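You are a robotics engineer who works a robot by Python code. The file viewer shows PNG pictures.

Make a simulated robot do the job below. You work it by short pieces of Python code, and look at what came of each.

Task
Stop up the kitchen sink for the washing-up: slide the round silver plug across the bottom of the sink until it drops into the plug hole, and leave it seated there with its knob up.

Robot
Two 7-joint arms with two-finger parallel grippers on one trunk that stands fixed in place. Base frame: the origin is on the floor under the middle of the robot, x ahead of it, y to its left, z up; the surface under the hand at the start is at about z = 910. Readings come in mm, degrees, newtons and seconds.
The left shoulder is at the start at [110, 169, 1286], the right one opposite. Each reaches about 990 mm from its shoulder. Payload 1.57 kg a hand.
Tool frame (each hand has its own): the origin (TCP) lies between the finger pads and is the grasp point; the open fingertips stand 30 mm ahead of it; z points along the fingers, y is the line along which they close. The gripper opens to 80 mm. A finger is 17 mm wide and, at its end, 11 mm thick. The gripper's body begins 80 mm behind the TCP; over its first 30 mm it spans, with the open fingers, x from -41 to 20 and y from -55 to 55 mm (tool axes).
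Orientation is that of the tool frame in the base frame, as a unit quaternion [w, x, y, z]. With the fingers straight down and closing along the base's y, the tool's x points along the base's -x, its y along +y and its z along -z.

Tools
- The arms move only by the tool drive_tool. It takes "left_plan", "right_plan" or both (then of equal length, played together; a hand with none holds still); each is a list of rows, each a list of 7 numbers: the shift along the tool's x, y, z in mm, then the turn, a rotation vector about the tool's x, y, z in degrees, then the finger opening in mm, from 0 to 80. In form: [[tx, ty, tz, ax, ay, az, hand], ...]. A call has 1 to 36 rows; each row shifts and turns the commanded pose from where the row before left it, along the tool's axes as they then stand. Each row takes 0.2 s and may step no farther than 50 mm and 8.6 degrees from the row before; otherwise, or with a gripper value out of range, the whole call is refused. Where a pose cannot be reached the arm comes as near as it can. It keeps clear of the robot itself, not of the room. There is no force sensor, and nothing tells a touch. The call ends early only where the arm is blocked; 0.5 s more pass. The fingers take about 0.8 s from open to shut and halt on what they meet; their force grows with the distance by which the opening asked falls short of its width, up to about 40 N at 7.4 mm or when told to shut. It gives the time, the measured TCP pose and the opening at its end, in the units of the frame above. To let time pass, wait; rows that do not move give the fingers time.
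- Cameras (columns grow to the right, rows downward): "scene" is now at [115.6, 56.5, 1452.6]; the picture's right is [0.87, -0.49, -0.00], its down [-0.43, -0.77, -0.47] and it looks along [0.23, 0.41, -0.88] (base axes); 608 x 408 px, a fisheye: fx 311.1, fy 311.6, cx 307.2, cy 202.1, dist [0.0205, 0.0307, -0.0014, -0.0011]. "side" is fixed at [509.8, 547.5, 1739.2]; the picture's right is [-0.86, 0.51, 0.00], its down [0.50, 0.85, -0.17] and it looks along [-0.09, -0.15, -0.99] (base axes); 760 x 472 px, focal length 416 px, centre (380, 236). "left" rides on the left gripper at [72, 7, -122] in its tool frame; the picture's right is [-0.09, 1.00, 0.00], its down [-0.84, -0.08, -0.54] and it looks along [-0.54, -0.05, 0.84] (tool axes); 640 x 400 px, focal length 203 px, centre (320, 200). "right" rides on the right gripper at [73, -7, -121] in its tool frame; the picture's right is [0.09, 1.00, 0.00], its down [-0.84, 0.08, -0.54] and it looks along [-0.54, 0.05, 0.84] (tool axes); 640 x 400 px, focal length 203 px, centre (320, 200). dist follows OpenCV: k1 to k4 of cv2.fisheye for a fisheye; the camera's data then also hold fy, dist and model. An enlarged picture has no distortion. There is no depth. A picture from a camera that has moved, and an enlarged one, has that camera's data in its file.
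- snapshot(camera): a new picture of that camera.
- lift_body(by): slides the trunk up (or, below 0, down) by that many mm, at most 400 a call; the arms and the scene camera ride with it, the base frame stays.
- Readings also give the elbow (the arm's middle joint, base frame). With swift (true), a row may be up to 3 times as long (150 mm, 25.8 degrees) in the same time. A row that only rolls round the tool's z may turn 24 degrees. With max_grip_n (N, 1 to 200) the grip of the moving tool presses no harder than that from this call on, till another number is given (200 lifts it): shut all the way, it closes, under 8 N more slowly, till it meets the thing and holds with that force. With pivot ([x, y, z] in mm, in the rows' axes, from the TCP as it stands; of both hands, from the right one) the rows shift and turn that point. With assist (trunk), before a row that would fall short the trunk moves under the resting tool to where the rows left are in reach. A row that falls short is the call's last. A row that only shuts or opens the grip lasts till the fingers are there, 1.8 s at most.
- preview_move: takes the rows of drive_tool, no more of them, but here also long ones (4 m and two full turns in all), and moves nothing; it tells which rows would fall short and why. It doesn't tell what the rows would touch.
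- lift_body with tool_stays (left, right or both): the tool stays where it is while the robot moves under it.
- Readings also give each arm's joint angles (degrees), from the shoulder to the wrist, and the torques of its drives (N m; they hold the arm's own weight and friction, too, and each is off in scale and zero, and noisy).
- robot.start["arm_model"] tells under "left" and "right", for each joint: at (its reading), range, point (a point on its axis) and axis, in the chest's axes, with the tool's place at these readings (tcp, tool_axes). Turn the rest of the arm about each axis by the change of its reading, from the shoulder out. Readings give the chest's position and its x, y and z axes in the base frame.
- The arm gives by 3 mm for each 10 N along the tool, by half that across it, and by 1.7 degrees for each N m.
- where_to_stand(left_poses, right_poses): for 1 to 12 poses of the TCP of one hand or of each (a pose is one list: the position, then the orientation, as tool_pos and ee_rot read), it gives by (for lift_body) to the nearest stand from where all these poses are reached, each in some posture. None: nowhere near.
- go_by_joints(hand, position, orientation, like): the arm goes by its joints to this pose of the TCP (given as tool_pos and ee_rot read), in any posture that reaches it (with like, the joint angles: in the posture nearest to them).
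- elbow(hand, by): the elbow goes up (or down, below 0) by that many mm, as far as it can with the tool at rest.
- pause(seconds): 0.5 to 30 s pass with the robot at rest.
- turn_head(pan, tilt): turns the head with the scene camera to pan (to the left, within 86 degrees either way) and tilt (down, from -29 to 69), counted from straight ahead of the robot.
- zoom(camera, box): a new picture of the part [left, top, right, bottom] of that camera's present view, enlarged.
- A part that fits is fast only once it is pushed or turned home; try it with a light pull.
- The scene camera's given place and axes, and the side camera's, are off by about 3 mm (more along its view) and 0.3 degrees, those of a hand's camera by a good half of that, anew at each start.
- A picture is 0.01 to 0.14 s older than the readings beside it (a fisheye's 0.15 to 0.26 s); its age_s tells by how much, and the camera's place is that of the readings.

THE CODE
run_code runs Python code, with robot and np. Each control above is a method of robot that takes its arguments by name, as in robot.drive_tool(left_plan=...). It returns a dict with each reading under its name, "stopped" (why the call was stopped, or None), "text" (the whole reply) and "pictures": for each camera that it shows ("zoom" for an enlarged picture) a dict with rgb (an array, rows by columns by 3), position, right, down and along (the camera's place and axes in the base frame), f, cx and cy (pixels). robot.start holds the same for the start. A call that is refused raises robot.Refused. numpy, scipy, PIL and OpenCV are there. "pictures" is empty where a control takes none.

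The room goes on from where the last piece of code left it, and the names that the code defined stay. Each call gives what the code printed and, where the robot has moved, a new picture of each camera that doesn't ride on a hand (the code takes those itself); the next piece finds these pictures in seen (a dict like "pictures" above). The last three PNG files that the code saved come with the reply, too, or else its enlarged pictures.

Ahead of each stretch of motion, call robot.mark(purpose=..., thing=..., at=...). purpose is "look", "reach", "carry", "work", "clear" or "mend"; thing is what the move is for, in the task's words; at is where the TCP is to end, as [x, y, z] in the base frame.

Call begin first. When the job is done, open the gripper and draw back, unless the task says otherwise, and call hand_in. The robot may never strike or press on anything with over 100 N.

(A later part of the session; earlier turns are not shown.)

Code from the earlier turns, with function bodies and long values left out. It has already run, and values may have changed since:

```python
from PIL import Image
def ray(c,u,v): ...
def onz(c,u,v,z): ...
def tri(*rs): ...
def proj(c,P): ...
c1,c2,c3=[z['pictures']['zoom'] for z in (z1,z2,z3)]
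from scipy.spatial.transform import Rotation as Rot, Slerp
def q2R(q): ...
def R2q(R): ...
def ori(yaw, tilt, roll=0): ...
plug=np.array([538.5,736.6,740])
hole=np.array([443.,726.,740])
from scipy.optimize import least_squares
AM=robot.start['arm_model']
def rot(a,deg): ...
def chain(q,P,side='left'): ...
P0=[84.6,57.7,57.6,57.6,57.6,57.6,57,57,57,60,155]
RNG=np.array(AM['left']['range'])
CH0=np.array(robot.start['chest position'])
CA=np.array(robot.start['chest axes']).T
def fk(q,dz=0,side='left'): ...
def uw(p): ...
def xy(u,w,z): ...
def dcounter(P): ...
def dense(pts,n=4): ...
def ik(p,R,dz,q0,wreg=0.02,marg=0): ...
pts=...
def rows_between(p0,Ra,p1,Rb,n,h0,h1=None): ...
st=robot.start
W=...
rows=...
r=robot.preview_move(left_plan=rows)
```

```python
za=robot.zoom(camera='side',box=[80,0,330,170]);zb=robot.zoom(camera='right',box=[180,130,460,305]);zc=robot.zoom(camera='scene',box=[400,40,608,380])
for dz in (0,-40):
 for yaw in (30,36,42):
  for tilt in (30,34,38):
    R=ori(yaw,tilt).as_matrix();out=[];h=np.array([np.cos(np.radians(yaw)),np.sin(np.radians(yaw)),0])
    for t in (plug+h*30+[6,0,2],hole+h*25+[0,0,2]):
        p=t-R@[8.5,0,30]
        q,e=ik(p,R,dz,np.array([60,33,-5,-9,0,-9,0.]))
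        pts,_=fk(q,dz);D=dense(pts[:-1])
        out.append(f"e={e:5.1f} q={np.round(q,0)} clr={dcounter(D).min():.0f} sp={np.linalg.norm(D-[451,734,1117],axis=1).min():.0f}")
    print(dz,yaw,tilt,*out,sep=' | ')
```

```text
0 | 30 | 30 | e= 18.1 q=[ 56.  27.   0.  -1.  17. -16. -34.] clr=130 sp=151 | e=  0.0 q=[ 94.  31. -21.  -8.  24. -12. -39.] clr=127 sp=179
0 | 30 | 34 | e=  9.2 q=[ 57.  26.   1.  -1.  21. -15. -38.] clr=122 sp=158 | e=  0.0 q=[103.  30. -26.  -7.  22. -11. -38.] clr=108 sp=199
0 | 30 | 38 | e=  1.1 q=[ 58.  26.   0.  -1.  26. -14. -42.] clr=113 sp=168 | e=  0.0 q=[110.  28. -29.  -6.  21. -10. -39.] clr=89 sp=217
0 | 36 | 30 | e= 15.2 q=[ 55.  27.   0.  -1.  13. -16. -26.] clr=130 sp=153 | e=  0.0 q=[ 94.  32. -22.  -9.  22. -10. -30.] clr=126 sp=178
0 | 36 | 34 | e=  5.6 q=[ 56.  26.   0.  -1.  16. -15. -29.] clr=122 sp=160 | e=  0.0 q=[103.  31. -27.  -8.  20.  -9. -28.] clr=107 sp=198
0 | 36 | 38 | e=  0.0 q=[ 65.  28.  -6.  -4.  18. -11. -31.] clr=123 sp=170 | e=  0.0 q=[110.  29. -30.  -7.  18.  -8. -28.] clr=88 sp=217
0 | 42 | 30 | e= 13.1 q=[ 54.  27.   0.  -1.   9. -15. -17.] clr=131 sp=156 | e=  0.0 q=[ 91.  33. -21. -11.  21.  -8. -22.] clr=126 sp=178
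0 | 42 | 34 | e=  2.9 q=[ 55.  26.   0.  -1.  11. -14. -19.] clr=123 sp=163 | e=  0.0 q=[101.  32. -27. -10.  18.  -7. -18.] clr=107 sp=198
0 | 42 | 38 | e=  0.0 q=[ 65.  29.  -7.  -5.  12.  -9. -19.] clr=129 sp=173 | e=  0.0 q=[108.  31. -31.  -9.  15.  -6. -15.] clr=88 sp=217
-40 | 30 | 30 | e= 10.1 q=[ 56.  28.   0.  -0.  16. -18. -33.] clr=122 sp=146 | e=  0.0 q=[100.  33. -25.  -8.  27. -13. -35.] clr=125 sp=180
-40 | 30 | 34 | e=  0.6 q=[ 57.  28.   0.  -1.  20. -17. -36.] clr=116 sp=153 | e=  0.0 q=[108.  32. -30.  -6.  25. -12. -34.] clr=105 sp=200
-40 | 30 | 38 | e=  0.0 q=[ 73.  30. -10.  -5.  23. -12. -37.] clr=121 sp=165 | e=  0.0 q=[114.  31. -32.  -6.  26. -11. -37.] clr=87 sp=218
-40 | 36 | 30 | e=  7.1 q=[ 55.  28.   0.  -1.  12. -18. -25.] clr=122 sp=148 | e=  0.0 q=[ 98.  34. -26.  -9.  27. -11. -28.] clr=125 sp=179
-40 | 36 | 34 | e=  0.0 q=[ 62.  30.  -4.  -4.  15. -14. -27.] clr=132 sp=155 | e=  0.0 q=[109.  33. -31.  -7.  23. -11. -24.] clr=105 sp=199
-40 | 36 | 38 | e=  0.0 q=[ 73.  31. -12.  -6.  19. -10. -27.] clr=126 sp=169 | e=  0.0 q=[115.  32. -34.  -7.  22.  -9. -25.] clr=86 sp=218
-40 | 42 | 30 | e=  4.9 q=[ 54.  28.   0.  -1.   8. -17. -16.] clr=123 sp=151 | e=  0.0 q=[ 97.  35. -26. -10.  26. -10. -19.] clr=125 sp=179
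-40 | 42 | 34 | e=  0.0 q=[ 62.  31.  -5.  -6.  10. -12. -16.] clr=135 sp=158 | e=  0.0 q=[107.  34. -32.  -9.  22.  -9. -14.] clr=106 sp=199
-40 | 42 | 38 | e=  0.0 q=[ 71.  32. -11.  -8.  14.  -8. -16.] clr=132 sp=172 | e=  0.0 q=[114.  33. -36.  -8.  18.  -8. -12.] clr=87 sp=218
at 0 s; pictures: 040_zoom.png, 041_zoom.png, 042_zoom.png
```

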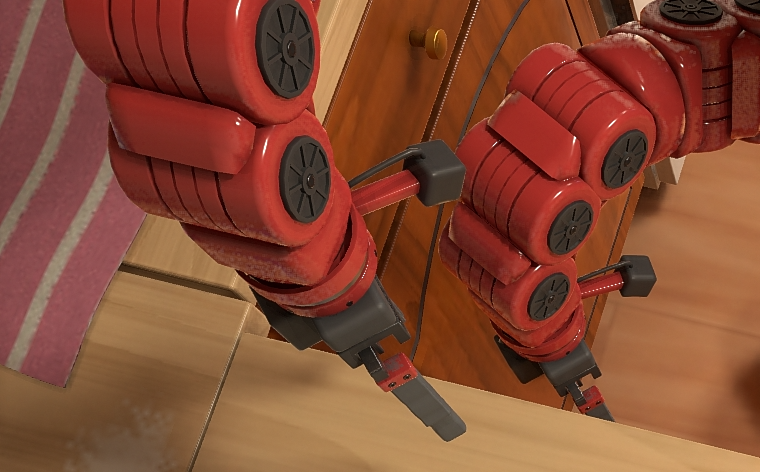

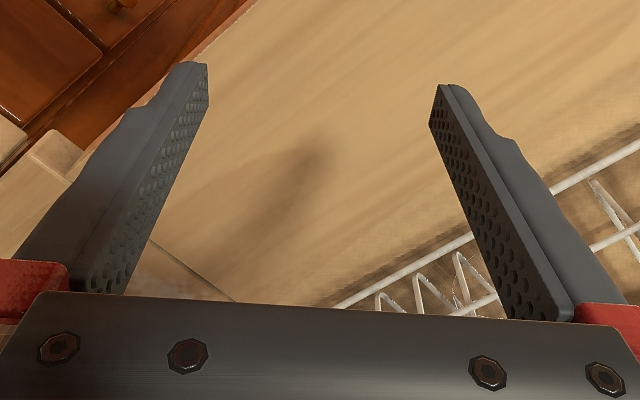

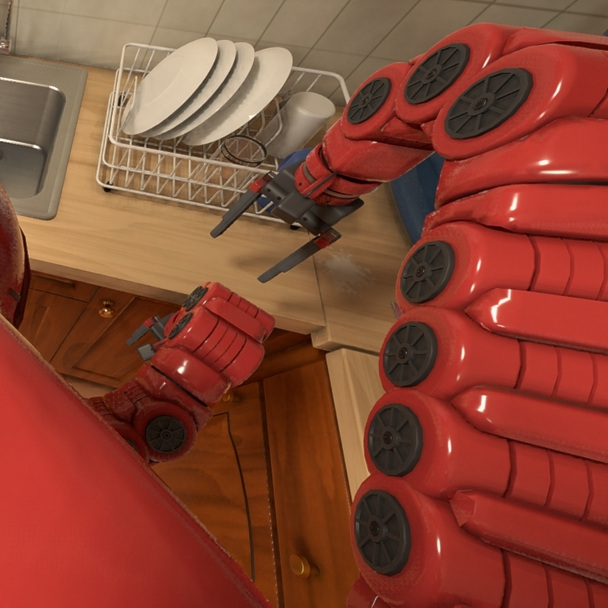

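```python
def Rz(a):
    c,s=np.cos(a),np.sin(a);o=np.zeros_like(a);l=o+1
    return np.stack([c,-s,o,s,c,o,o,o,l],-1).reshape(-1,3,3)
def Ry(a):
    c,s=np.cos(a),np.sin(a);o=np.zeros_like(a);l=o+1
    return np.stack([c,o,s,o,l,o,-s,o,c],-1).reshape(-1,3,3)
def Rx(a):
    c,s=np.cos(a),np.sin(a);o=np.zeros_like(a);l=o+1
    return np.stack([l,o,o,o,c,-s,o,s,c],-1).reshape(-1,3,3)
def fkv(Q,dz=0):
    Q=np.radians(np.atleast_2d(Q));n=len(Q)
    seq=[(Rz,0,1,84.6),(Ry,1,-1,57.7),(Ry,1,-1,57.7),(Ry,1,-1,57.6),(Rx,2,1,57.6),(Rx,2,1,57.6),(Ry,3,-1,57.6),(Ry,3,-1,57.6),(Ry,3,-1,57.6),(Ry,3,-1,57),(Rz,4,1,57),(Ry,5,-1,57),(Ry,5,-1,57),(Ry,5,-1,60),(Rz,6,1,155)]
    R=np.tile(CA,(n,1,1));p=np.tile(CA@[106.3,169.3,85.9]+CH0,(n,1));p[:,2]+=dz;pts=[p]
    for F,j,s,l in seq:
        R=R@F(s*Q[:,j]);p=p-l*R[:,:,2];pts.append(p)
    return np.stack(pts,1),R@np.diag([-1,1,-1])
RAD=np.array([70,72,72,70,66,64,62,60,58,56,52,50,48,46,42.])
GP=np.array([[0,45,24],[0,-45,24],[0,48,-30],[0,-48,-30],[-30,45,-92],[-30,-45,-92],[10,45,-92],[10,-45,-92],[78,7,-128],[0,0,-120],[-45,0,-130]]);GR=np.array([11,11,13,13,17,17,17,17,24,40,25.])
def spheres(Q,dz=0):
    pts,R=fkv(Q,dz)
    g=pts[:,-1:,:]+np.einsum('nij,kj->nki',R,GP)
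    return np.concatenate([pts[:,:-1],g],1),np.r_[RAD,GR],pts[:,-1],R
rp,rR=fk(robot.start['right_joint angles'],0,'right')
RS=np.vstack([rp[:-1],rp[-1]+(GP*[1,-1,1])@rR.T]);RSr=np.r_[RAD,GR]
def sbox(U,lo,hi):
    d=np.maximum(np.array(lo)-U,U-np.array(hi));return np.linalg.norm(np.maximum(d,0),axis=-1)+np.minimum(d.max(-1),0)
def sseg(P,a,b):
    a=np.array(a,float);b=np.array(b,float);t=np.clip(((P-a)@(b-a))/((b-a)@(b-a)),0,1);return np.linalg.norm(P-a-t[...,None]*(b-a),axis=-1)
def clear(Q,dz=0):
    dz=np.broadcast_to(dz,(len(np.atleast_2d(Q)),)).astype(float)
    C,r,tcp,R=spheres(Q,dz);U=np.stack([(C[...,0]+C[...,1])/2**.5,(C[...,1]-C[...,0])/2**.5,C[...,2]],-1)
    o={}
    o['counter']=np.minimum.reduce([sbox(U,[480,-2000,0],[615,2000,914]),sbox(U,[480,-2000,0],[1500,-30,914]),sbox(U,[480,420,0],[1500,2000,914]),sbox(U,[972,-2000,0],[1500,2000,914]),sbox(U,[-1000,-2000,0],[1500,-505,914])])-r
    o['rack']=np.minimum(sbox(U,[645,-600,0],[1100,-120,1025]),sbox(U,[730,-450,0],[1100,-140,1160]))-r
    o['tap']=np.minimum(sseg(C,[451,734,1125],[451,734,1300]),sseg(C,[588,875,900],[588,875,1300]))-r-16
    Cr=C-np.c_[0*dz,0*dz,dz][:,None,:]
    o['right']=(np.linalg.norm(Cr[:,:,None]-RS,axis=-1)-RSr).min(-1)-r
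    t=sseg(Cr,[0,0,0],[0,0,1300])-r-130;t[:,:5]=200;o['trunk']=t
    return o
q0=np.array(robot.start['left_joint angles'])
print({k:v.min().round() for k,v in clear(q0).items()})
WJ=np.array([1,3,2,4,.6,2.4,.5])
def plan(qa,qb,N=24,dza=0,dzb=0,freez=False,init=None,marg=dict(counter=35,rack=50,tap=50,right=30,trunk=20),wz=0.5):
    s=np.linspace(0,1,N+1)[:,None];A=np.r_[qa,dza];B=np.r_[qb,dzb]
    X=(A*(1-s)+B*s) if init is None else init.copy()
    lo=np.r_[RNG[:,0]+.3,-80 if freez else dza-1e-3];hi=np.r_[RNG[:,1]-.7,280 if freez else dza+1e-3]
    def res(x):
        Y=np.vstack([A,x.reshape(-1,8),B]);o=clear(Y[:,:7],Y[:,7]);tcp=fkv(Y[:,:7],Y[:,7])[0][:,-1]
        pen=np.hstack([np.maximum(marg[k]-v,0) for k,v in o.items()])*1.0
        d=np.diff(Y,axis=0)*np.r_[WJ,wz];dt=np.diff(tcp,axis=0)*.2
        D=np.hstack([d,dt]);dd=np.diff(D,axis=0)*2
        return np.hstack([pen[1:],D,np.vstack([dd,0*dd[:1]])]).ravel()
    x0=np.clip(X[1:-1],lo+1e-4,hi-1e-4).ravel();m=len(res(x0))//N
    from scipy.sparse import lil_matrix
    Sp=lil_matrix((m*N,8*(N-1)))
    for i in range(N): Sp[i*m:(i+1)*m,max(i-1,0)*8:min(i+2,N-1)*8]=1
    sol=least_squares(res,x0,bounds=(np.tile(lo,N-1),np.tile(hi,N-1)),jac_sparsity=Sp,max_nfev=150,x_scale=np.tile(1/np.r_[WJ,wz],N-1))
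    return np.vstack([A,sol.x.reshape(-1,8),B]),sol.cost
def show(X):
    o=clear(X[:,:7],X[:,7]);pts,R=fkv(X[:,:7],X[:,7])
    for i in range(len(X)): print(i,X[i].round(0),'uwz',uw(pts[i,-1])[0].round(0),'zax',R[i,:,2].round(2).tolist(),{k:int(v[i].min()) for k,v in o.items()})
Rg=ori(42,36).as_matrix();pg=xy(830,130,860)
qg,e=ik(pg,Rg,0,np.array([100,33,-25,-8,15,-8,-15.]),marg=1);print(qg,e)
import time;t0=time.time()
X,c=plan(q0,qg);print(c,time.time()-t0);show(X)
```

```text
{'counter': np.float64(1.0), 'rack': np.float64(166.0), 'tap': np.float64(557.0), 'right': np.float64(33.0), 'trunk': np.float64(19.0)}
[104.9  36.  -35.   -7.2  22.1 -12.2  -3.8] 29.64094516812804
35569.98656115271 7.348057508468628
0 [  4.   8. -34.  26. -74. -39. -18.   0.] uwz [ 409. -314.  774.] zax [0.0, -0.0, -1.0] {'counter': 0, 'rack': 165, 'tap': 557, 'right': 32, 'trunk': 19}
1 [ -0.   8. -35.  27. -66. -39. -29.   0.] uwz [ 379. -374.  797.] zax [0.12, -0.15, -0.98] {'counter': 28, 'rack': 193, 'tap': 559, 'right': 41, 'trunk': 13}
2 [ -1.   9. -35.  28. -56. -38. -38.  -0.] uwz [ 371. -422.  829.] zax [0.23, -0.32, -0.92] {'counter': 34, 'rack': 199, 'tap': 558, 'right': 42, 'trunk': 15}
3 [  5.   9. -35.  28. -43. -36. -43.   0.] uwz [ 403. -463.  876.] zax [0.39, -0.46, -0.8] {'counter': 9, 'rack': 169, 'tap': 552, 'right': 11, 'trunk': 29}
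4 [ 19.  10. -33.  25. -21. -31. -42.   0.] uwz [ 508. -497.  953.] zax [0.66, -0.52, -0.54] {'counter': 8, 'rack': 79, 'tap': 539, 'right': -24, 'trunk': 63}
5 [ 25.  11. -32.  22. -13. -26. -38.   0.] uwz [ 543. -528.  979.] zax [0.75, -0.5, -0.42] {'counter': 24, 'rack': 43, 'tap': 530, 'right': -9, 'trunk': 79}
6 [ 29.  12. -33.  20.  -6. -24. -31.   0.] uwz [ 549. -548. 1004.] zax [0.77, -0.54, -0.33] {'counter': 34, 'rack': 39, 'tap': 523, 'right': -9, 'trunk': 89}
7 [ 32.  13. -33.  18.  -2. -22. -26.  -0.] uwz [ 546. -564. 1018.] zax [0.77, -0.58, -0.27] {'counter': 42, 'rack': 44, 'tap': 518, 'right': -11, 'trunk': 96}
8 [ 36.  13. -34.  17.   6. -21. -23.   0.] uwz [ 541. -568. 1031.] zax [0.75, -0.63, -0.2] {'counter': 48, 'rack': 47, 'tap': 512, 'right': -19, 'trunk': 100}
9 [ 45.  14. -33.  15.  21. -22. -21.   0.] uwz [ 561. -541. 1061.] zax [0.69, -0.71, -0.11] {'counter': 56, 'rack': 33, 'tap': 476, 'right': -25, 'trunk': 116}
10 [ 51.  19. -32.  14.  26. -23. -21.  -0.] uwz [ 619. -505. 1104.] zax [0.71, -0.68, -0.18] {'counter': 69, 'rack': 42, 'tap': 416, 'right': 0, 'trunk': 150}
11 [ 52.  22. -32.  12.  26. -23. -23.   0.] uwz [ 632. -503. 1123.] zax [0.72, -0.65, -0.26] {'counter': 91, 'rack': 33, 'tap': 407, 'right': 18, 'trunk': 168}
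12 [ 52.  24. -31.  11.  26. -23. -26.   0.] uwz [ 632. -510. 1127.] zax [0.71, -0.62, -0.32] {'counter': 105, 'rack': 39, 'tap': 403, 'right': 17, 'trunk': 177}
13 [ 52.  26. -31.  11.  25. -23. -30.   0.] uwz [ 631. -510. 1122.] zax [0.7, -0.61, -0.38] {'counter': 116, 'rack': 43, 'tap': 399, 'right': 17, 'trunk': 181}
14 [ 54.  27. -31.  10.  25. -25. -33.   0.] uwz [ 630. -489. 1114.] zax [0.65, -0.59, -0.49] {'counter': 128, 'rack': 41, 'tap': 386, 'right': 12, 'trunk': 186}
15 [ 63.  29. -33.  11.  29. -30. -37.   0.] uwz [ 628. -420. 1110.] zax [0.54, -0.55, -0.64] {'counter': 144, 'rack': 38, 'tap': 352, 'right': 8, 'trunk': 193}
16 [ 78.  31. -35.  11.  33. -37. -46.   0.] uwz [ 641. -283. 1086.] zax [0.35, -0.41, -0.84] {'counter': 137, 'rack': 21, 'tap': 292, 'right': 33, 'trunk': 195}
17 [ 93.  32. -33.   9.  24. -39. -49.   0.] uwz [ 739.  -78. 1043.] zax [0.31, -0.16, -0.94] {'counter': 92, 'rack': 15, 'tap': 160, 'right': 194, 'trunk': 188}
18 [ 95.  32. -31.   8.  14. -35. -42.   0.] uwz [ 803.    5. 1014.] zax [0.34, 0.04, -0.94] {'counter': 61, 'rack': 86, 'tap': 99, 'right': 194, 'trunk': 186}
19 [ 95.  32. -31.   6.   9. -30. -31.   0.] uwz [851.  30. 997.] zax [0.41, 0.17, -0.89] {'counter': 47, 'rack': 102, 'tap': 89, 'right': 194, 'trunk': 186}
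20 [ 96.  32. -31.   4.   9. -25. -21.   0.] uwz [882.  37. 986.] zax [0.48, 0.25, -0.84] {'counter': 40, 'rack': 104, 'tap': 81, 'right': 194, 'trunk': 186}
21 [ 98.  33. -32.   1.  12. -21. -13.   0.] uwz [895.  47. 969.] zax [0.53, 0.28, -0.8] {'counter': 34, 'rack': 110, 'tap': 69, 'right': 194, 'trunk': 185}
22 [100.  34. -33.  -2.  16. -17.  -8.   0.] uwz [892.  67. 938.] zax [0.52, 0.29, -0.8] {'counter': 39, 'rack': 128, 'tap': 59, 'right': 194, 'trunk': 183}
23 [103.  35. -34.  -4.  19. -15.  -6.   0.] uwz [877.  98. 897.] zax [0.48, 0.31, -0.82] {'counter': 62, 'rack': 159, 'tap': 60, 'right': 194, 'trunk': 181}
24 [105.  36. -35.  -7.  22. -12.  -4.   0.] uwz [852. 135. 854.] zax [0.41, 0.33, -0.85] {'counter': 80, 'rack': 195, 'tap': 80, 'right': 194, 'trunk': 178}
at 0 s; pictures: none, as the robot has not moved
```

```python
def mins(o): return {k:int(v.min()) for k,v in o.items()}
DZ=-50
for (u,w,z) in [(880,110,830),(870,90,830),(890,100,830)]:
  for tilt in (30,34):
    Rg=ori(42,tilt).as_matrix();pg=xy(u,w,z)
    qg,e=ik(pg,Rg,DZ,np.array([85,33,-20,-6,15,-12,-15.]),marg=1.5);print((u,w,z),tilt,qg,round(e,1))
    zz=np.linspace(240,DZ,20);print('  descent',mins(clear(np.tile(qg,(20,1)),zz)))
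    s=np.linspace(0,1,41)[:,None];Q=q0*(1-s)+qg*s;print('  swing',mins(clear(Q,240)))
o=clear(np.tile(q0,(20,1)),np.linspace(0,240,20));print(o['counter'].min(0).round())
for j1 in range(4,50,4):
    q=q0.copy();q[0]=j1;print(j1,mins(clear(q,240)))
```

```text
(880, 110, 830) 30 [ 92.8  35.5 -28.8  -6.1  13.2 -15.    2.5] 0.0
  descent {'counter': 66, 'rack': 169, 'tap': 10, 'right': 194, 'trunk': 190}
  swing {'counter': 74, 'rack': -65, 'tap': 10, 'right': -48, 'trunk': 19}
(880, 110, 830) 34 [ 98.9  35.5 -32.8  -5.9  12.9 -13.2   4.9] 0.0
  descent {'counter': 65, 'rack': 169, 'tap': 11, 'right': 194, 'trunk': 185}
  swing {'counter': 74, 'rack': -49, 'tap': 11, 'right': -57, 'trunk': 19}
(870, 90, 830) 30 [ 96.9  35.5 -32.7  -5.3  11.5 -15.5   7.8] 0.0
  descent {'counter': 59, 'rack': 149, 'tap': 32, 'right': 194, 'trunk': 186}
  swing {'counter': 74, 'rack': -52, 'tap': 32, 'right': -55, 'trunk': 19}
(870, 90, 830) 34 [ 99.7  35.5 -34.5  -5.5  11.3 -13.9   8.8] 5.1
  descent {'counter': 60, 'rack': 150, 'tap': 31, 'right': 194, 'trunk': 184}
  swing {'counter': 74, 'rack': -46, 'tap': 31, 'right': -54, 'trunk': 19}
(890, 100, 830) 30 [ 86.9  35.5 -25.6  -6.7  12.4 -14.7   1.9] 0.0
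  descent {'counter': 56, 'rack': 159, 'tap': 19, 'right': 194, 'trunk': 195}
  swing {'counter': 74, 'rack': -78, 'tap': 19, 'right': -41, 'trunk': 19}
(890, 100, 830) 34 [ 93.5  35.5 -30.1  -6.5  12.3 -12.9   4.7] 0.0
  descent {'counter': 55, 'rack': 159, 'tap': 19, 'right': 194, 'trunk': 190}
  swing {'counter': 74, 'rack': -61, 'tap': 19, 'right': -48, 'trunk': 19}
[396. 330. 287. 246. 209. 201. 225. 234. 224. 199. 171. 151. 109.  57.  30.  28.  92.  24.  92.   1.  65.  29.  93.  97.  31.  14.]
4 {'counter': 74, 'rack': 184, 'tap': 551, 'right': 33, 'trunk': 18}
8 {'counter': 66, 'rack': 162, 'tap': 548, 'right': 29, 'trunk': 26}
12 {'counter': 64, 'rack': 143, 'tap': 537, 'right': 32, 'trunk': 33}
16 {'counter': 64, 'rack': 125, 'tap': 507, 'right': 21, 'trunk': 40}
20 {'counter': 64, 'rack': 110, 'tap': 477, 'right': 21, 'trunk': 47}
24 {'counter': 64, 'rack': 96, 'tap': 446, 'right': 34, 'trunk': 53}
28 {'counter': 64, 'rack': 81, 'tap': 416, 'right': 54, 'trunk': 58}
32 {'counter': 64, 'rack': 69, 'tap': 386, 'right': 75, 'trunk': 61}
36 {'counter': 64, 'rack': 60, 'tap': 356, 'right': 95, 'trunk': 64}
40 {'counter': 64, 'rack': 62, 'tap': 328, 'right': 114, 'trunk': 67}
44 {'counter': 64, 'rack': 49, 'tap': 300, 'right': 131, 'trunk': 70}
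48 {'counter': 64, 'rack': 38, 'tap': 274, 'right': 149, 'trunk': 72}
at 0 s; pictures: none, as the robot has not moved
```

```python
H=220
for (u,w,z) in [(820,110,810),(800,110,800),(830,90,820),(840,90,810)]:
  for tilt in (14,20,26):
    Rg=ori(42,tilt).as_matrix();pg=xy(u,w,z)
    qg,e=ik(pg,Rg,DZ,np.array([95,33,-25,-6,15,-12,-15.]),marg=1.);
    zz=np.linspace(H,DZ,20);print((u,w,z),tilt,qg,round(e,1),'  descent',mins(clear(np.tile(qg,(20,1)),zz)))
```

```text
(820, 110, 810) 14 [ 90.3  36.  -27.4  -6.2  14.8 -20.8   1.5] 0.0   descent {'counter': 74, 'rack': 167, 'tap': 13, 'right': 194, 'trunk': 192}
(820, 110, 810) 20 [101.9  36.  -34.8  -5.1  15.6 -18.8   5.2] 0.0   descent {'counter': 64, 'rack': 168, 'tap': 15, 'right': 194, 'trunk': 181}
(820, 110, 810) 26 [102.6  36.  -35.   -5.7  16.7 -16.9   3.9] 15.2   descent {'counter': 69, 'rack': 171, 'tap': 11, 'right': 194, 'trunk': 181}
(800, 110, 800) 14 [ 99.2  36.  -33.2  -5.5  16.  -20.7   4.3] 0.0   descent {'counter': 54, 'rack': 167, 'tap': 20, 'right': 194, 'trunk': 184}
(800, 110, 800) 20 [102.4  36.  -35.   -5.6  16.8 -18.9   4.2] 12.0   descent {'counter': 56, 'rack': 170, 'tap': 17, 'right': 194, 'trunk': 181}
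(800, 110, 800) 26 [102.7  36.  -35.   -6.2  18.3 -16.9   2.3] 27.8   descent {'counter': 61, 'rack': 173, 'tap': 11, 'right': 194, 'trunk': 180}
(830, 90, 820) 14 [ 85.3  36.  -25.2  -6.   13.5 -21.3   3. ] 0.0   descent {'counter': 57, 'rack': 147, 'tap': 32, 'right': 194, 'trunk': 196}
(830, 90, 820) 20 [ 97.5  36.  -33.1  -4.9  14.4 -19.4   7.1] 0.0   descent {'counter': 58, 'rack': 148, 'tap': 32, 'right': 194, 'trunk': 186}
(830, 90, 820) 26 [100.6  36.  -35.   -5.1  14.7 -17.5   7.5] 11.3   descent {'counter': 60, 'rack': 150, 'tap': 30, 'right': 194, 'trunk': 183}
(840, 90, 810) 14 [ 78.2  35.5 -20.4  -6.8  11.  -20.6   0.7] 0.0   descent {'counter': 57, 'rack': 147, 'tap': 33, 'right': 194, 'trunk': 200}
(840, 90, 810) 20 [ 91.1  36.  -29.3  -6.4  14.3 -18.2   4.7] 0.0   descent {'counter': 58, 'rack': 148, 'tap': 32, 'right': 194, 'trunk': 192}
(840, 90, 810) 26 [ 99.8  36.  -35.   -5.8  14.3 -16.1   7.8] 2.6   descent {'counter': 59, 'rack': 149, 'tap': 31, 'right': 194, 'trunk': 183}
at 0 s; pictures: none, as the robot has not moved
```

```python
H=210;DZ=-30
Rg=ori(42,24).as_matrix();pg=xy(850,85,825)
qg,e=ik(pg,Rg,DZ,np.array([90,33,-25,-6,15,-12,-5.]),marg=1.5);print(qg,e)
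zz=np.linspace(H,DZ,20);print(mins(clear(np.tile(qg,(20,1)),zz)))
N=24;s=np.linspace(0,1,N+1)[:,None]
init=np.c_[q0+(qg-q0)*np.clip((s-.4)/.6,0,1),np.full(N+1,H)];init[:,0]=q0[0]+(qg[0]-q0[0])*np.clip(s[:,0]/.8,0,1)
X,c=plan(q0,qg,N,H,H,init=init,marg=dict(counter=40,rack=50,tap=40,right=35,trunk=18));print(c);show(X)
```

```text
[ 93.1  35.5 -31.   -6.3  12.4 -16.4   6.7] 0.007182000149413489
{'counter': 53, 'rack': 143, 'tap': 36, 'right': 194, 'trunk': 190}
1590.3785874343935
0 [  4.   8. -34.  26. -74. -39. -18. 210.] uwz [ 409. -314.  984.] zax [0.0, -0.0, -1.0] {'counter': 49, 'rack': 172, 'tap': 550, 'right': 32, 'trunk': 19}
1 [  7.   8. -35.  26. -81. -39. -21. 210.] uwz [ 438. -279.  984.] zax [-0.02, 0.08, -1.0] {'counter': 40, 'rack': 151, 'tap': 549, 'right': 35, 'trunk': 21}
2 [ 11.   8. -35.  26. -87. -39. -23. 210.] uwz [ 463. -241.  988.] zax [-0.06, 0.15, -0.99] {'counter': 46, 'rack': 131, 'tap': 516, 'right': 41, 'trunk': 27}
3 [ 16.   8. -36.  26. -92. -39. -25. 210.] uwz [ 487. -203.  994.] zax [-0.11, 0.2, -0.97] {'counter': 38, 'rack': 114, 'tap': 473, 'right': 32, 'trunk': 35}
4 [ 21.   8. -36.  25. -95. -39. -27. 210.] uwz [ 512. -165. 1000.] zax [-0.16, 0.25, -0.96] {'counter': 39, 'rack': 97, 'tap': 430, 'right': 34, 'trunk': 47}
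5 [ 27.   8. -35.  24. -97. -39. -28. 210.] uwz [ 537. -130. 1007.] zax [-0.2, 0.28, -0.94] {'counter': 45, 'rack': 80, 'tap': 389, 'right': 43, 'trunk': 59}
6 [ 32.   9. -35.  23. -97. -39. -29. 210.] uwz [ 561.  -97. 1015.] zax [-0.25, 0.32, -0.92] {'counter': 51, 'rack': 76, 'tap': 349, 'right': 49, 'trunk': 68}
7 [ 38.  10. -34.  22. -97. -39. -29. 210.] uwz [ 586.  -66. 1023.] zax [-0.28, 0.34, -0.9] {'counter': 57, 'rack': 61, 'tap': 309, 'right': 63, 'trunk': 78}
8 [ 44.  10. -34.  21. -96. -39. -29. 210.] uwz [ 610.  -37. 1029.] zax [-0.31, 0.36, -0.88] {'counter': 62, 'rack': 49, 'tap': 272, 'right': 72, 'trunk': 88}
9 [ 50.  11. -33.  19. -93. -39. -28. 210.] uwz [ 634.  -13. 1035.] zax [-0.32, 0.37, -0.87] {'counter': 67, 'rack': 48, 'tap': 238, 'right': 87, 'trunk': 98}
10 [ 55.  12. -33.  18. -89. -39. -26. 210.] uwz [ 659.    4. 1037.] zax [-0.32, 0.38, -0.87] {'counter': 70, 'rack': 49, 'tap': 209, 'right': 104, 'trunk': 109}
11 [ 59.  13. -32.  16. -83. -38. -24. 210.] uwz [ 684.   15. 1038.] zax [-0.3, 0.4, -0.87] {'counter': 72, 'rack': 52, 'tap': 185, 'right': 121, 'trunk': 119}
12 [ 63.  15. -32.  14. -77. -38. -22. 210.] uwz [ 708.   23. 1038.] zax [-0.28, 0.41, -0.87] {'counter': 75, 'rack': 49, 'tap': 164, 'right': 139, 'trunk': 129}
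13 [ 67.  16. -31.  13. -71. -37. -20. 210.] uwz [ 731.   28. 1037.] zax [-0.25, 0.42, -0.87] {'counter': 76, 'rack': 49, 'tap': 148, 'right': 158, 'trunk': 138}
14 [ 71.  18. -31.  11. -64. -36. -17. 210.] uwz [ 752.   33. 1037.] zax [-0.22, 0.42, -0.88] {'counter': 78, 'rack': 54, 'tap': 135, 'right': 177, 'trunk': 148}
15 [ 74.  19. -31.   9. -57. -35. -15. 210.] uwz [ 771.   37. 1036.] zax [-0.18, 0.42, -0.89] {'counter': 79, 'rack': 62, 'tap': 123, 'right': 194, 'trunk': 157}
16 [ 77.  21. -31.   7. -50. -33. -13. 210.] uwz [ 787.   41. 1036.] zax [-0.13, 0.42, -0.9] {'counter': 81, 'rack': 73, 'tap': 114, 'right': 194, 'trunk': 165}
17 [ 79.  23. -31.   6. -43. -32. -10. 210.] uwz [ 801.   46. 1037.] zax [-0.09, 0.41, -0.91] {'counter': 84, 'rack': 85, 'tap': 105, 'right': 194, 'trunk': 172}
18 [ 82.  25. -30.   4. -35. -30.  -8. 210.] uwz [ 813.   50. 1038.] zax [-0.04, 0.39, -0.92] {'counter': 87, 'rack': 93, 'tap': 97, 'right': 194, 'trunk': 179}
19 [ 84.  27. -30.   2. -28. -28.  -5. 210.] uwz [ 822.   55. 1041.] zax [0.02, 0.36, -0.93] {'counter': 92, 'rack': 102, 'tap': 89, 'right': 194, 'trunk': 184}
20 [ 87.  29. -30.   0. -20. -26.  -3. 210.] uwz [ 830.   60. 1044.] zax [0.07, 0.34, -0.94] {'counter': 98, 'rack': 112, 'tap': 81, 'right': 194, 'trunk': 187}
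21 [ 89.  30. -30.  -1. -12. -23.  -1. 210.] uwz [ 836.   65. 1048.] zax [0.13, 0.31, -0.94] {'counter': 105, 'rack': 123, 'tap': 71, 'right': 194, 'trunk': 189}
22 [ 90.  32. -31.  -3.  -4. -21.   2. 210.] uwz [ 841.   71. 1053.] zax [0.19, 0.29, -0.94] {'counter': 113, 'rack': 136, 'tap': 60, 'right': 194, 'trunk': 191}
23 [ 92.  34. -31.  -5.   4. -19.   4. 210.] uwz [ 846.   78. 1059.] zax [0.25, 0.28, -0.93] {'counter': 123, 'rack': 143, 'tap': 50, 'right': 194, 'trunk': 191}
24 [ 93.  35. -31.  -6.  12. -16.   7. 210.] uwz [ 850.   85. 1065.] zax [0.3, 0.27, -0.91] {'counter': 135, 'rack': 149, 'tap': 36, 'right': 194, 'trunk': 190}
at 0 s; pictures: none, as the robot has not moved
```

```python
pts,Rs=fkv(X[:,:7],X[:,7])
for k in (7,8,9,10,11,12):
    s=np.linspace(0,1,31)[:,None];Q=X[k,:7]*(1-s)+qg*s;print(k,mins(clear(Q,H)))
def rows_path(poses,hands):
    rows=[]
    for (pa,Ra),(pb,Rb),h in zip(poses[:-1],poses[1:],hands):
        rows.append([*map(float,Ra.inv().apply(np.array(pb)-pa)),*map(float,np.degrees((Ra.inv()*Rb).as_rotvec())),float(h)])
    return rows
def resample(P,Rs_,n,ease=True):
    P=np.array(P);d=np.r_[0,np.cumsum(np.linalg.norm(np.diff(P,axis=0),axis=1)+1e-6)];d/=d[-1]
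    t=np.linspace(0,1,n+1)
    if ease: t=0.55*t+0.45*(3*t**2-2*t**3)
    sl=Slerp(d,Rs_);t=np.clip(t,0,1)
    return [(np.array([np.interp(x,d,P[:,j]) for j in range(3)]),sl(x)) for x in t]
K=10
Pp=pts[:K+1,-1].copy();Pp+= (np.array(st['left_tool_pos'])+[0,0,H]-Pp[0])*np.linspace(1,0,K+1)[:,None]
Rp=Rot.from_matrix(Rs[:K+1]);Rp=Rot.concatenate([q2R(st['left_ee_rot'])]+[Rp[i] for i in range(1,K+1)])
poses=resample(Pp,Rp,14);rowsA=rows_path(poses,np.linspace(78,44,14))
print(np.array(rowsA))
print(robot.preview_move(left_plan=rowsA)['text'])
```

```text
7 {'counter': 57, 'rack': -78, 'tap': 36, 'right': 47, 'trunk': 78}
8 {'counter': 62, 'rack': -50, 'tap': 36, 'right': 68, 'trunk': 88}
9 {'counter': 67, 'rack': -31, 'tap': 36, 'right': 86, 'trunk': 98}
10 {'counter': 70, 'rack': -25, 'tap': 36, 'right': 104, 'trunk': 109}
11 {'counter': 72, 'rack': -4, 'tap': 36, 'right': 121, 'trunk': 119}
12 {'counter': 75, 'rack': 13, 'tap': 36, 'right': 139, 'trunk': 129}
[[  1.8  18.7  -0.3  -2.    0.3  -1.3  78. ]
 [  1.8  23.6   0.5  -2.5   0.4  -1.6  75.4]
 [  3.7  27.4   0.   -2.5   1.1  -1.9  72.8]
 [  3.9  30.7   0.8  -2.7   1.5  -2.2  70.2]
 [  3.7  33.1   1.4  -2.6   1.8  -2.4  67.5]
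 [  1.3  34.9   2.4  -2.4   1.8  -2.6  64.9]
 [ -1.1  35.6   3.4  -2.4   1.8  -2.4  62.3]
 [ -3.3  35.4   4.2  -2.3   1.6  -2.2  59.7]
 [ -5.2  34.2   5.   -2.2   1.4  -2.   57.1]
 [ -6.7  32.2   5.6  -1.9   1.2  -1.7  54.5]
 [ -8.4  29.2   5.9  -1.4   0.9  -1.4  51.8]
 [-10.3  25.    5.8  -1.    0.5  -1.2  49.2]
 [-11.5  19.9   5.2  -0.6   0.   -0.8  46.6]
 [-11.   14.7   4.3  -0.4  -0.2  -0.4  44. ]]
every row is in reach
at 0 s; pictures: scene, side
```

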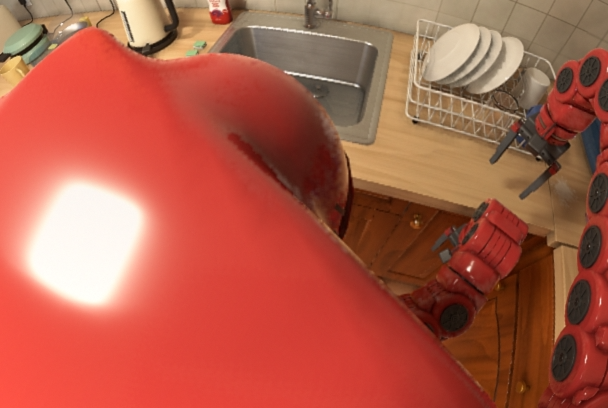

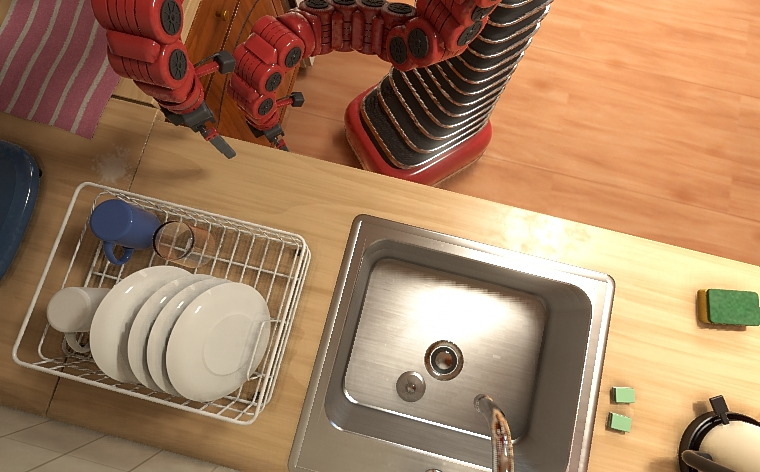

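```python
def track(poses,q,dz):
    Q=[np.array(q,float)];E=[]
    for p,R in poses[1:]:
        qn,e=ik(p,R.as_matrix(),dz,Q[-1],wreg=0.05);Q.append(qn);E.append(e)
    return np.array(Q),np.array(E)
def mk(K,extra,n):
    Pp=pts[:K+1,-1].copy();Pp+= (np.array(st['left_tool_pos'])+[0,0,H]-Pp[0])*np.linspace(1,0,K+1)[:,None]
    Pp+=np.clip((np.arange(K+1)-7)/(K-7),0,1)[:,None]*xy(*extra)
    Rp=Rot.from_matrix(Rs[:K+1]);Rp=Rot.concatenate([q2R(st['left_ee_rot'])]+[Rp[i] for i in range(1,K+1)])
    return resample(Pp,Rp,n)
for K,extra in [(14,(0,0,0)),(14,(0,50,0)),(16,(0,0,0)),(16,(0,40,0)),(18,(0,30,0))]:
    poses=mk(K,extra,17);Q,E=track(poses,q0,H)
    s=np.linspace(0,1,31)[:,None];Q2=Q[-1]*(1-s)+qg*s
    print(K,extra,'e',E.max().round(1),Q[-1],mins(clear(Q,H)),'\n     then',mins(clear(Q2,H)),'w range',uw(fkv(Q2,H)[0][:,-1]).min(0),uw(fkv(Q2,H)[0][:,-1]).max(0))
    print('    ',robot.preview_move(left_plan=rows_path(poses,np.linspace(78,44,17)))['text'])
```

```text
14 (0, 0, 0) e 0.0 [ 58.8  17.2 -24.7  14.2 -61.9 -36.8 -23.7] {'counter': 36, 'rack': 47, 'tap': 135, 'right': 31, 'trunk': 19} 
     then {'counter': 78, 'rack': 34, 'tap': 36, 'right': 168, 'trunk': 145} w range [ 752.2  -19.9 1036.8] [ 862.9   85.  1071.6]
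     every row is in reach
14 (0, 50, 0) e 0.0 [ 62.5  16.3 -24.4  15.6 -63.4 -36.2 -31.2] {'counter': 36, 'rack': 47, 'tap': 94, 'right': 31, 'trunk': 19} 
     then {'counter': 103, 'rack': 59, 'tap': 36, 'right': 194, 'trunk': 140} w range [ 752.2   -0.1 1036.8] [ 872.2   85.  1078.9]
     every row is in reach
16 (0, 0, 0) e 0.0 [ 60.7  18.9 -22.2  12.8 -51.  -35.1 -23.6] {'counter': 35, 'rack': 46, 'tap': 114, 'right': 31, 'trunk': 19} 
     then {'counter': 81, 'rack': 52, 'tap': 36, 'right': 194, 'trunk': 156} w range [ 787.4   -6.  1036.3] [ 867.4   85.  1073.2]
     every row is in reach
16 (0, 40, 0) e 0.0 [ 64.2  18.2 -22.3  13.7 -51.9 -34.8 -29.1] {'counter': 35, 'rack': 49, 'tap': 78, 'right': 31, 'trunk': 19} 
     then {'counter': 101, 'rack': 73, 'tap': 36, 'right': 194, 'trunk': 152} w range [ 787.4   11.1 1036.3] [ 873.    85.  1076.9]
     every row is in reach
18 (0, 30, 0) e 0.0 [ 66.   19.5 -20.7  12.7 -41.5 -33.6 -27.4] {'counter': 35, 'rack': 46, 'tap': 70, 'right': 31, 'trunk': 19} 
     then {'counter': 104, 'rack': 84, 'tap': 36, 'right': 194, 'trunk': 160} w range [ 812.8   17.4 1038.4] [ 876.1   85.  1079.8]
     every row is in reach
at 0 s; pictures: scene, side
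```

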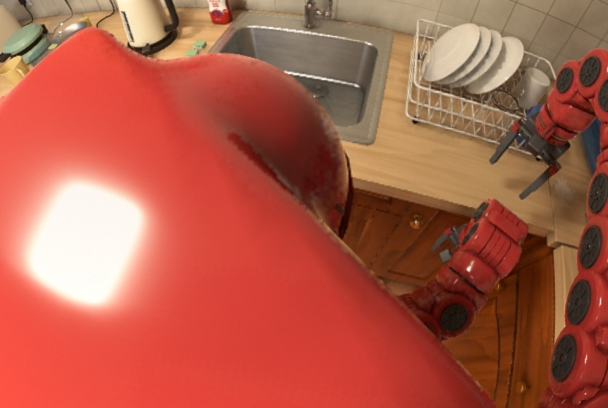

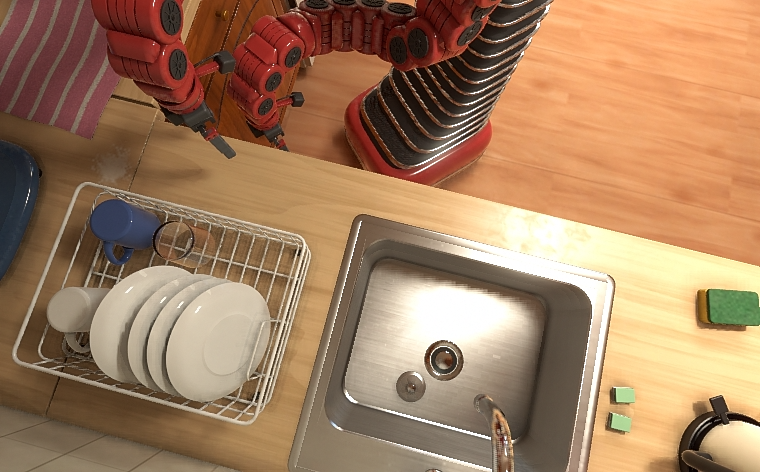

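```python
poses=mk(16,(0,40,0),17);rowsA=rows_path(poses,np.linspace(78,44,17))
robot.mark(purpose='reach',thing='plug',at=[512.0,67.7,771.2+H])
r=robot.lift_body(by=H);print(r['text'])
print(robot.preview_move(left_plan=rowsA)['text'])
```

```text
time_s: 3.4
left_tool_pos: [513.9, 67.5, 981.6]
left_ee_rot: [-0.001, 0.0, 1.0, 0.0]
left_opening: 80.0
left_joint angles: [4.3, 7.9, -34.4, 25.8, -74.9, -39.3, -18.5]
left_joint torques: [-0.48, 9.88, -4.09, 0.24, -0.09, 0.01, -0.12]
left_elbow: [328.8, 6.7, 1200.4]
right_tool_pos: [601.8, 118.1, 1238.2]
right_ee_rot: [-0.002, 0.0, 1.0, 0.0]
right_opening: 80.1
right_joint angles: [6.1, 37.3, -23.0, 2.7, 17.4, -38.5, 45.3]
right_joint torques: [0.53, 13.33, 3.14, 3.95, -0.02, 0.0, 0.08]
right_elbow: [461.9, -15.9, 1464.3]
trunk travel left (down, up): [-810.0, 80.0]
chest position: [4.9, 0.4, 1408.7]
chest axes: [[1.0, 0.0, -0.0031], [0.0, 1.0, -0.0002], [0.0031, 0.0002, 1.0]]
head pan, tilt: [60.8, 61.9]
every row is in reach
at 3 s; pictures: scene, side
```

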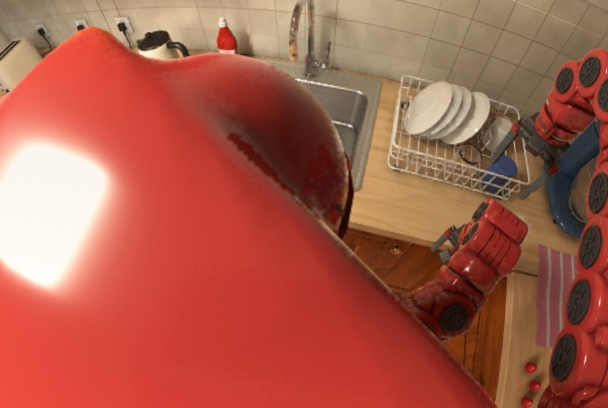

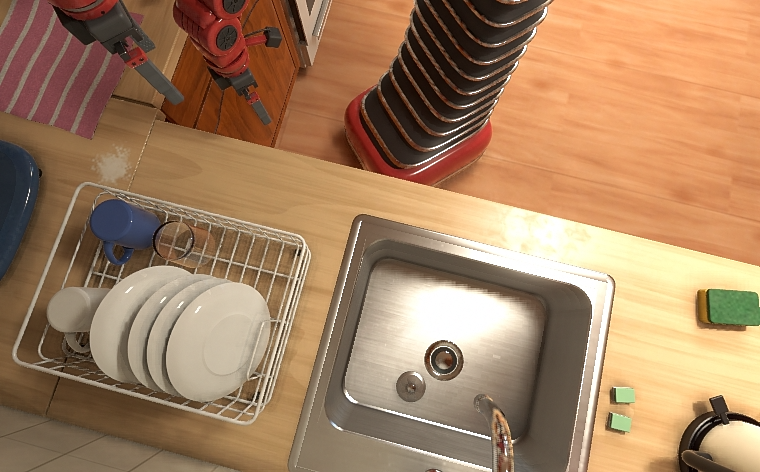

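```python
robot.mark(purpose='reach',thing='plug',at=[float(x) for x in poses[-1][0]])
r=robot.drive_tool(left_plan=rowsA);print(r['text']);print(poses[-1][0],R2q(poses[-1][1]))
L1=robot.snapshot(camera='left')['pictures']['left'];Image.fromarray(L1['rgb']).save('L1.png')
q1=np.array(r['left_joint angles']);dz1=r['chest position'][2]-1200
print(fkv(q1,dz1)[0][0,-1])
s=np.linspace(0,1,31)[:,None];Q2=q1*(1-s)+qg*s;print(mins(clear(Q2,dz1)))
```

```text
time_s: 8.6
left_tool_pos: [499.1, 614.5, 1039.0]
left_ee_rot: [-0.037, -0.148, 0.963, 0.222]
left_opening: 43.7
left_joint angles: [67.9, 18.2, -24.9, 13.2, -54.5, -34.8, -28.5]
left_joint torques: [-0.66, 12.84, -3.59, 2.2, -0.84, 0.18, -0.03]
left_elbow: [391.2, 373.2, 1229.7]
right_tool_pos: [601.1, 120.2, 1239.1]
right_ee_rot: [-0.001, 0.0, 1.0, -0.001]
right_opening: 80.1
right_joint angles: [6.6, 37.3, -23.3, 2.9, 17.3, -38.6, 45.5]
right_joint torques: [0.73, 12.4, 3.18, 3.67, -0.06, -0.06, 0.03]
right_elbow: [461.4, -20.4, 1465.4]
left joints allow a turn about the tool's z of: [170.0, -200.0]
trunk travel left (down, up): [-810.0, 80.0]
chest position: [5.1, 1.8, 1410.5]
chest axes: [[1.0, 0.0, -0.003], [0.0, 1.0, -0.0014], [0.003, 0.0014, 1.0]]
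head pan, tilt: [60.8, 61.9]
[ 499.3  614.2 1036.3] [-0.03594317220625897, -0.14676463456054598, 0.9631669209432077, 0.2224358622498659]
[ 496.7  612.5 1041.3]
{'counter': 105, 'rack': 74, 'tap': 36, 'right': 194, 'trunk': 152}
at 9 s; pictures: scene, side, L1.png
```

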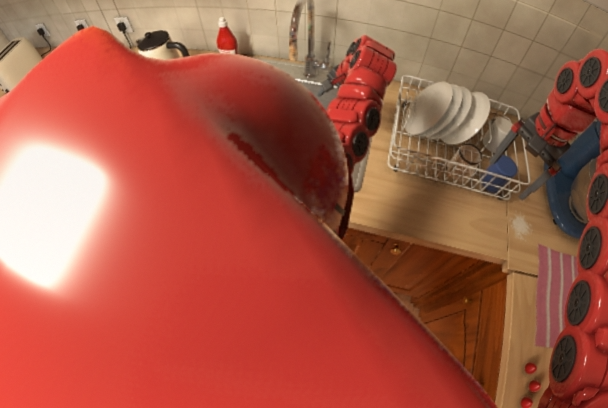

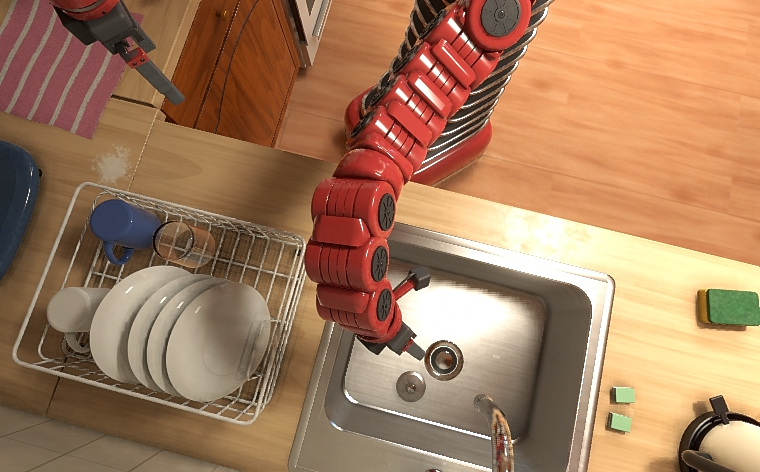

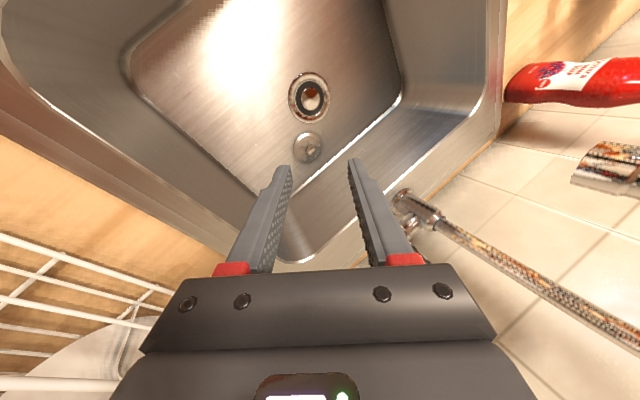

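```python
zl=robot.zoom(camera='left',box=[255,66,365,170]);A1=zl['pictures']['zoom'];print(zl['text'],{a:b for a,b in A1.items() if a!='rgb'})
print('spout',tri(ray(c2,416,354),ray(c3,253,70),ray(L1,582,165)))
print('spout 2',tri(ray(c3,253,70),ray(L1,582,165)))
zs=robot.zoom(camera='scene',box=[260,0,420,160])
```

```text
3.85 times; it has an f, cx and cy of its own {'position': array([ 447.9,  546.7, 1150.5]), 'right': array([-0.2,  0.9,  0.4]), 'down': array([ 0.9, -0. ,  0.4]), 'along': array([ 0.4,  0.5, -0.8]), 'f': 779.6, 'cx': 358.5, 'cy': 515.4, 'age_s': 0.038}
spout (array([ 451.4,  734.7, 1116.7]), [1.8148163547406722, 1.993214248025389, 0.3720163565045117])
spout 2 (array([ 451.6,  739.4, 1115.6]), [0.16542924492660072, 0.1654292449266481])
at 9 s; pictures: 057_zoom.png, 058_zoom.png
```

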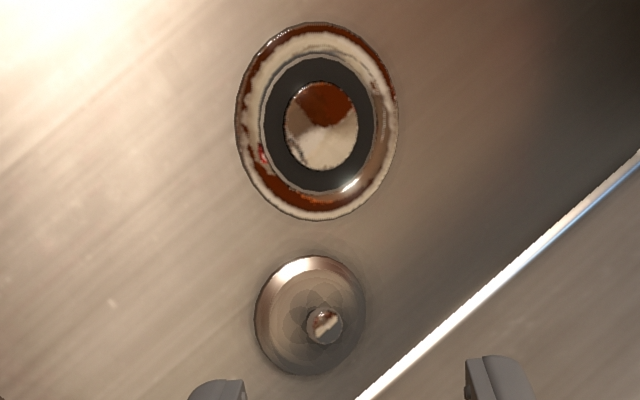

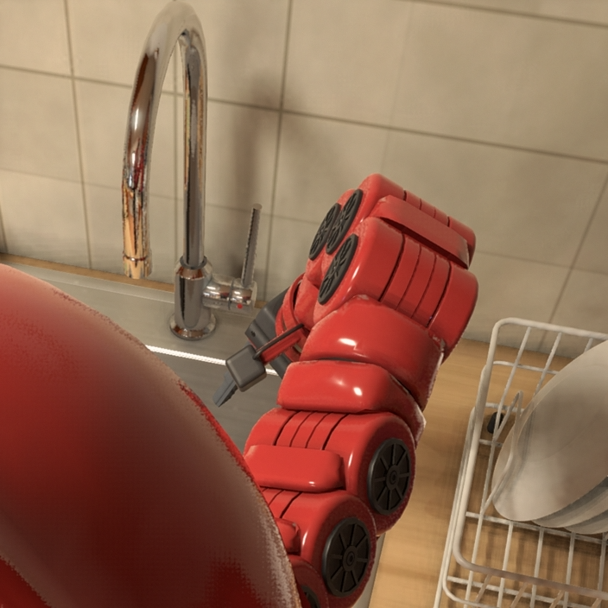

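```python
pg1=pg+[0,0,H-DZ];qq=R2q(Rot.from_matrix(Rg));print(pg1,qq)
robot.mark(purpose='reach',thing='plug',at=[float(x) for x in pg1])
r=robot.go_by_joints(hand='left',position=[float(x) for x in pg1],orientation=qq,like=[float(x) for x in qg]);print(r['text'])
L2=robot.snapshot(camera='left')['pictures']['left'];Image.fromarray(L2['rgb']).save('L2.png')
q2=np.array(r['left_joint angles']);dz2=r['chest position'][2]-1200
print(fkv(q2,dz2)[0][0,-1],mins(clear(np.tile(q2,(20,1)),np.linspace(dz2,DZ,20))))
```

```text
[ 540.9  661.1 1065. ] [0.19410228498739812, -0.35053675002762896, 0.9131794542702809, 0.07450888632485685]
time_s: 11.3
left_tool_pos: [540.5, 661.4, 1064.2]
left_ee_rot: [0.193, -0.35, 0.914, 0.074]
left_opening: 43.7
left_joint angles: [94.3, 35.6, -31.6, -6.3, 12.8, -16.4, 6.7]
left_joint torques: [-0.28, 10.75, 2.88, 3.19, -0.12, 0.36, -0.04]
left_elbow: [319.8, 486.2, 1370.2]
right_tool_pos: [601.5, 120.1, 1239.0]
right_ee_rot: [-0.001, 0.0, 1.0, -0.001]
right_opening: 80.1
right_joint angles: [6.7, 37.2, -23.3, 2.9, 17.2, -38.6, 45.4]
right_joint torques: [0.7, 13.44, 3.22, 4.85, -0.1, 0.01, -0.04]
right_elbow: [461.4, -20.4, 1465.4]
trunk travel left (down, up): [-810.0, 80.0]
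chest position: [3.2, 2.0, 1411.3]
chest axes: [[1.0, 0.0, -0.0029], [0.0, 1.0, -0.0018], [0.0029, 0.0018, 1.0]]
head pan, tilt: [60.8, 61.9]
[ 536.8  661.5 1065.8] {'counter': 56, 'rack': 146, 'tap': 33, 'right': 194, 'trunk': 189}
at 11 s; pictures: scene, side, L2.png
```

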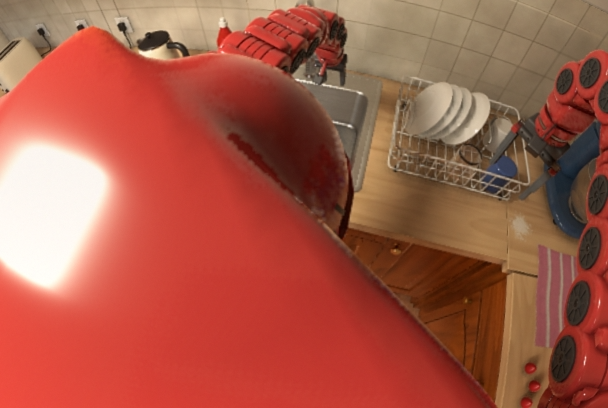

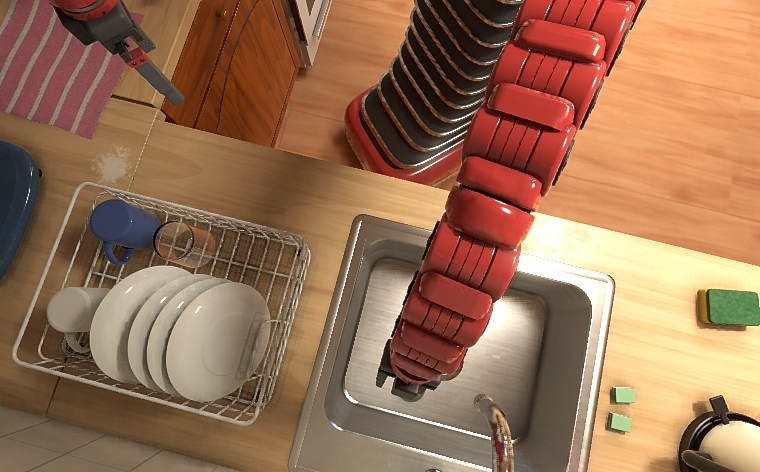

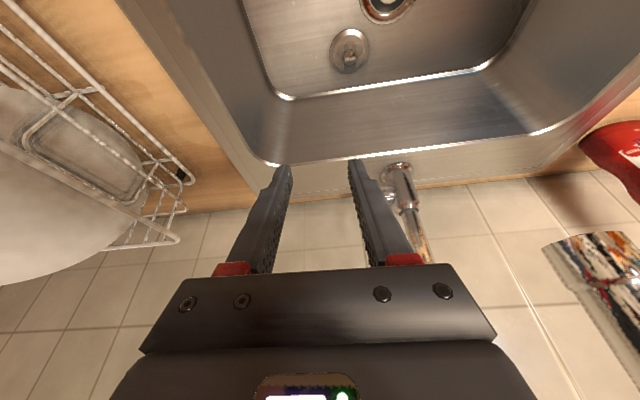

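```python
def hd(yaw): return np.array([np.cos(np.radians(yaw)),np.sin(np.radians(yaw)),0])
def epose(c,yaw,tilt,back,z):
    R=ori(yaw,tilt);t=np.array([c[0],c[1],0])+hd(yaw)*back+[0,0,z]
    return t-R.apply([8.5,0,30]),R
for dzf in (-20,-40,-55):
  for yaw,t0,t1 in [(36,36,28),(36,39,30),(30,38,30)]:
    W=[(pg+[0,0,dzf-DZ],Rot.from_matrix(Rg)),epose(plug+[8,0,0],yaw,t0,30,775),epose(plug+[8,0,0],yaw,t0,30,742),epose(plug,yaw,t0,26,742),epose((plug+hole)/2,yaw,(t0+t1)/2,26,742),epose(hole,yaw,t1,26,742)]
    ps=[W[0]]
    for a,b in zip(W[:-1],W[1:]): ps+=resample([a[0],b[0]],Rot.concatenate([a[1],b[1]]),5,False)[1:]
    Q,E=track(ps,q2,dzf);o=clear(Q,dzf)
    print(dzf,yaw,t0,t1,'e',E.max().round(1),Q[10],Q[-1],'arm-counter',o['counter'][:,:15].min().round(),'hand',o['counter'][:,15:].min().round(),'tap',o['tap'].min().round())
```

```text
-20 36 36 28 e 0.1 [ 66.9  27.3  -7.1  -1.6  12.6 -13.8 -24.3] [ 99.   30.5 -24.6  -5.4  11.4 -14.1 -20.2] arm-counter 64.0 hand 14.0 tap 78.0
-20 36 39 30 e 0.0 [ 76.1  27.3 -13.   -2.5  11.  -11.8 -22.4] [102.7  30.3 -26.7  -5.4  11.5 -13.3 -20.1] arm-counter 57.0 hand 14.0 tap 87.0
-20 30 38 30 e 0.1 [ 68.8  26.8  -7.2  -1.3  19.6 -14.1 -36. ] [101.8  29.8 -25.1  -4.7  15.1 -14.4 -30.2] arm-counter 56.0 hand 10.0 tap 80.0
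-40 36 36 28 e 0.1 [ 72.8  28.4 -11.2  -2.4  10.8 -13.8 -20.9] [101.3  31.4 -26.3  -5.3  13.1 -14.8 -19.1] arm-counter 63.0 hand 14.0 tap 80.0
-40 36 39 30 e 0.0 [ 80.1  28.4 -15.8  -3.1  10.2 -11.9 -19.7] [104.9  31.2 -28.3  -5.3  13.4 -14.  -19. ] arm-counter 55.0 hand 14.0 tap 91.0
-40 30 38 30 e 0.1 [ 75.   27.9 -11.4  -1.9  17.4 -14.1 -32.3] [104.1  30.6 -26.8  -4.6  16.3 -15.1 -28.8] arm-counter 54.0 hand 10.0 tap 83.0
-55 36 36 28 e 0.0 [ 75.7  29.2 -13.3  -2.8  10.5 -14.  -19.1] [102.7  32.1 -27.4  -5.2  14.5 -15.4 -18.4] arm-counter 62.0 hand 14.0 tap 80.0
-55 36 39 30 e 0.0 [ 82.5  29.1 -17.6  -3.4  10.3 -12.1 -18.1] [106.3  32.  -29.4  -5.1  14.9 -14.5 -18.4] arm-counter 53.0 hand 14.0 tap 92.0
-55 30 38 30 e 0.0 [ 78.1  28.6 -13.6  -2.2  16.8 -14.2 -30.4] [105.5  31.3 -27.9  -4.5  17.6 -15.6 -27.9] arm-counter 52.0 hand 10.0 tap 84.0
at 11 s; pictures: none, as the robot has not moved
```

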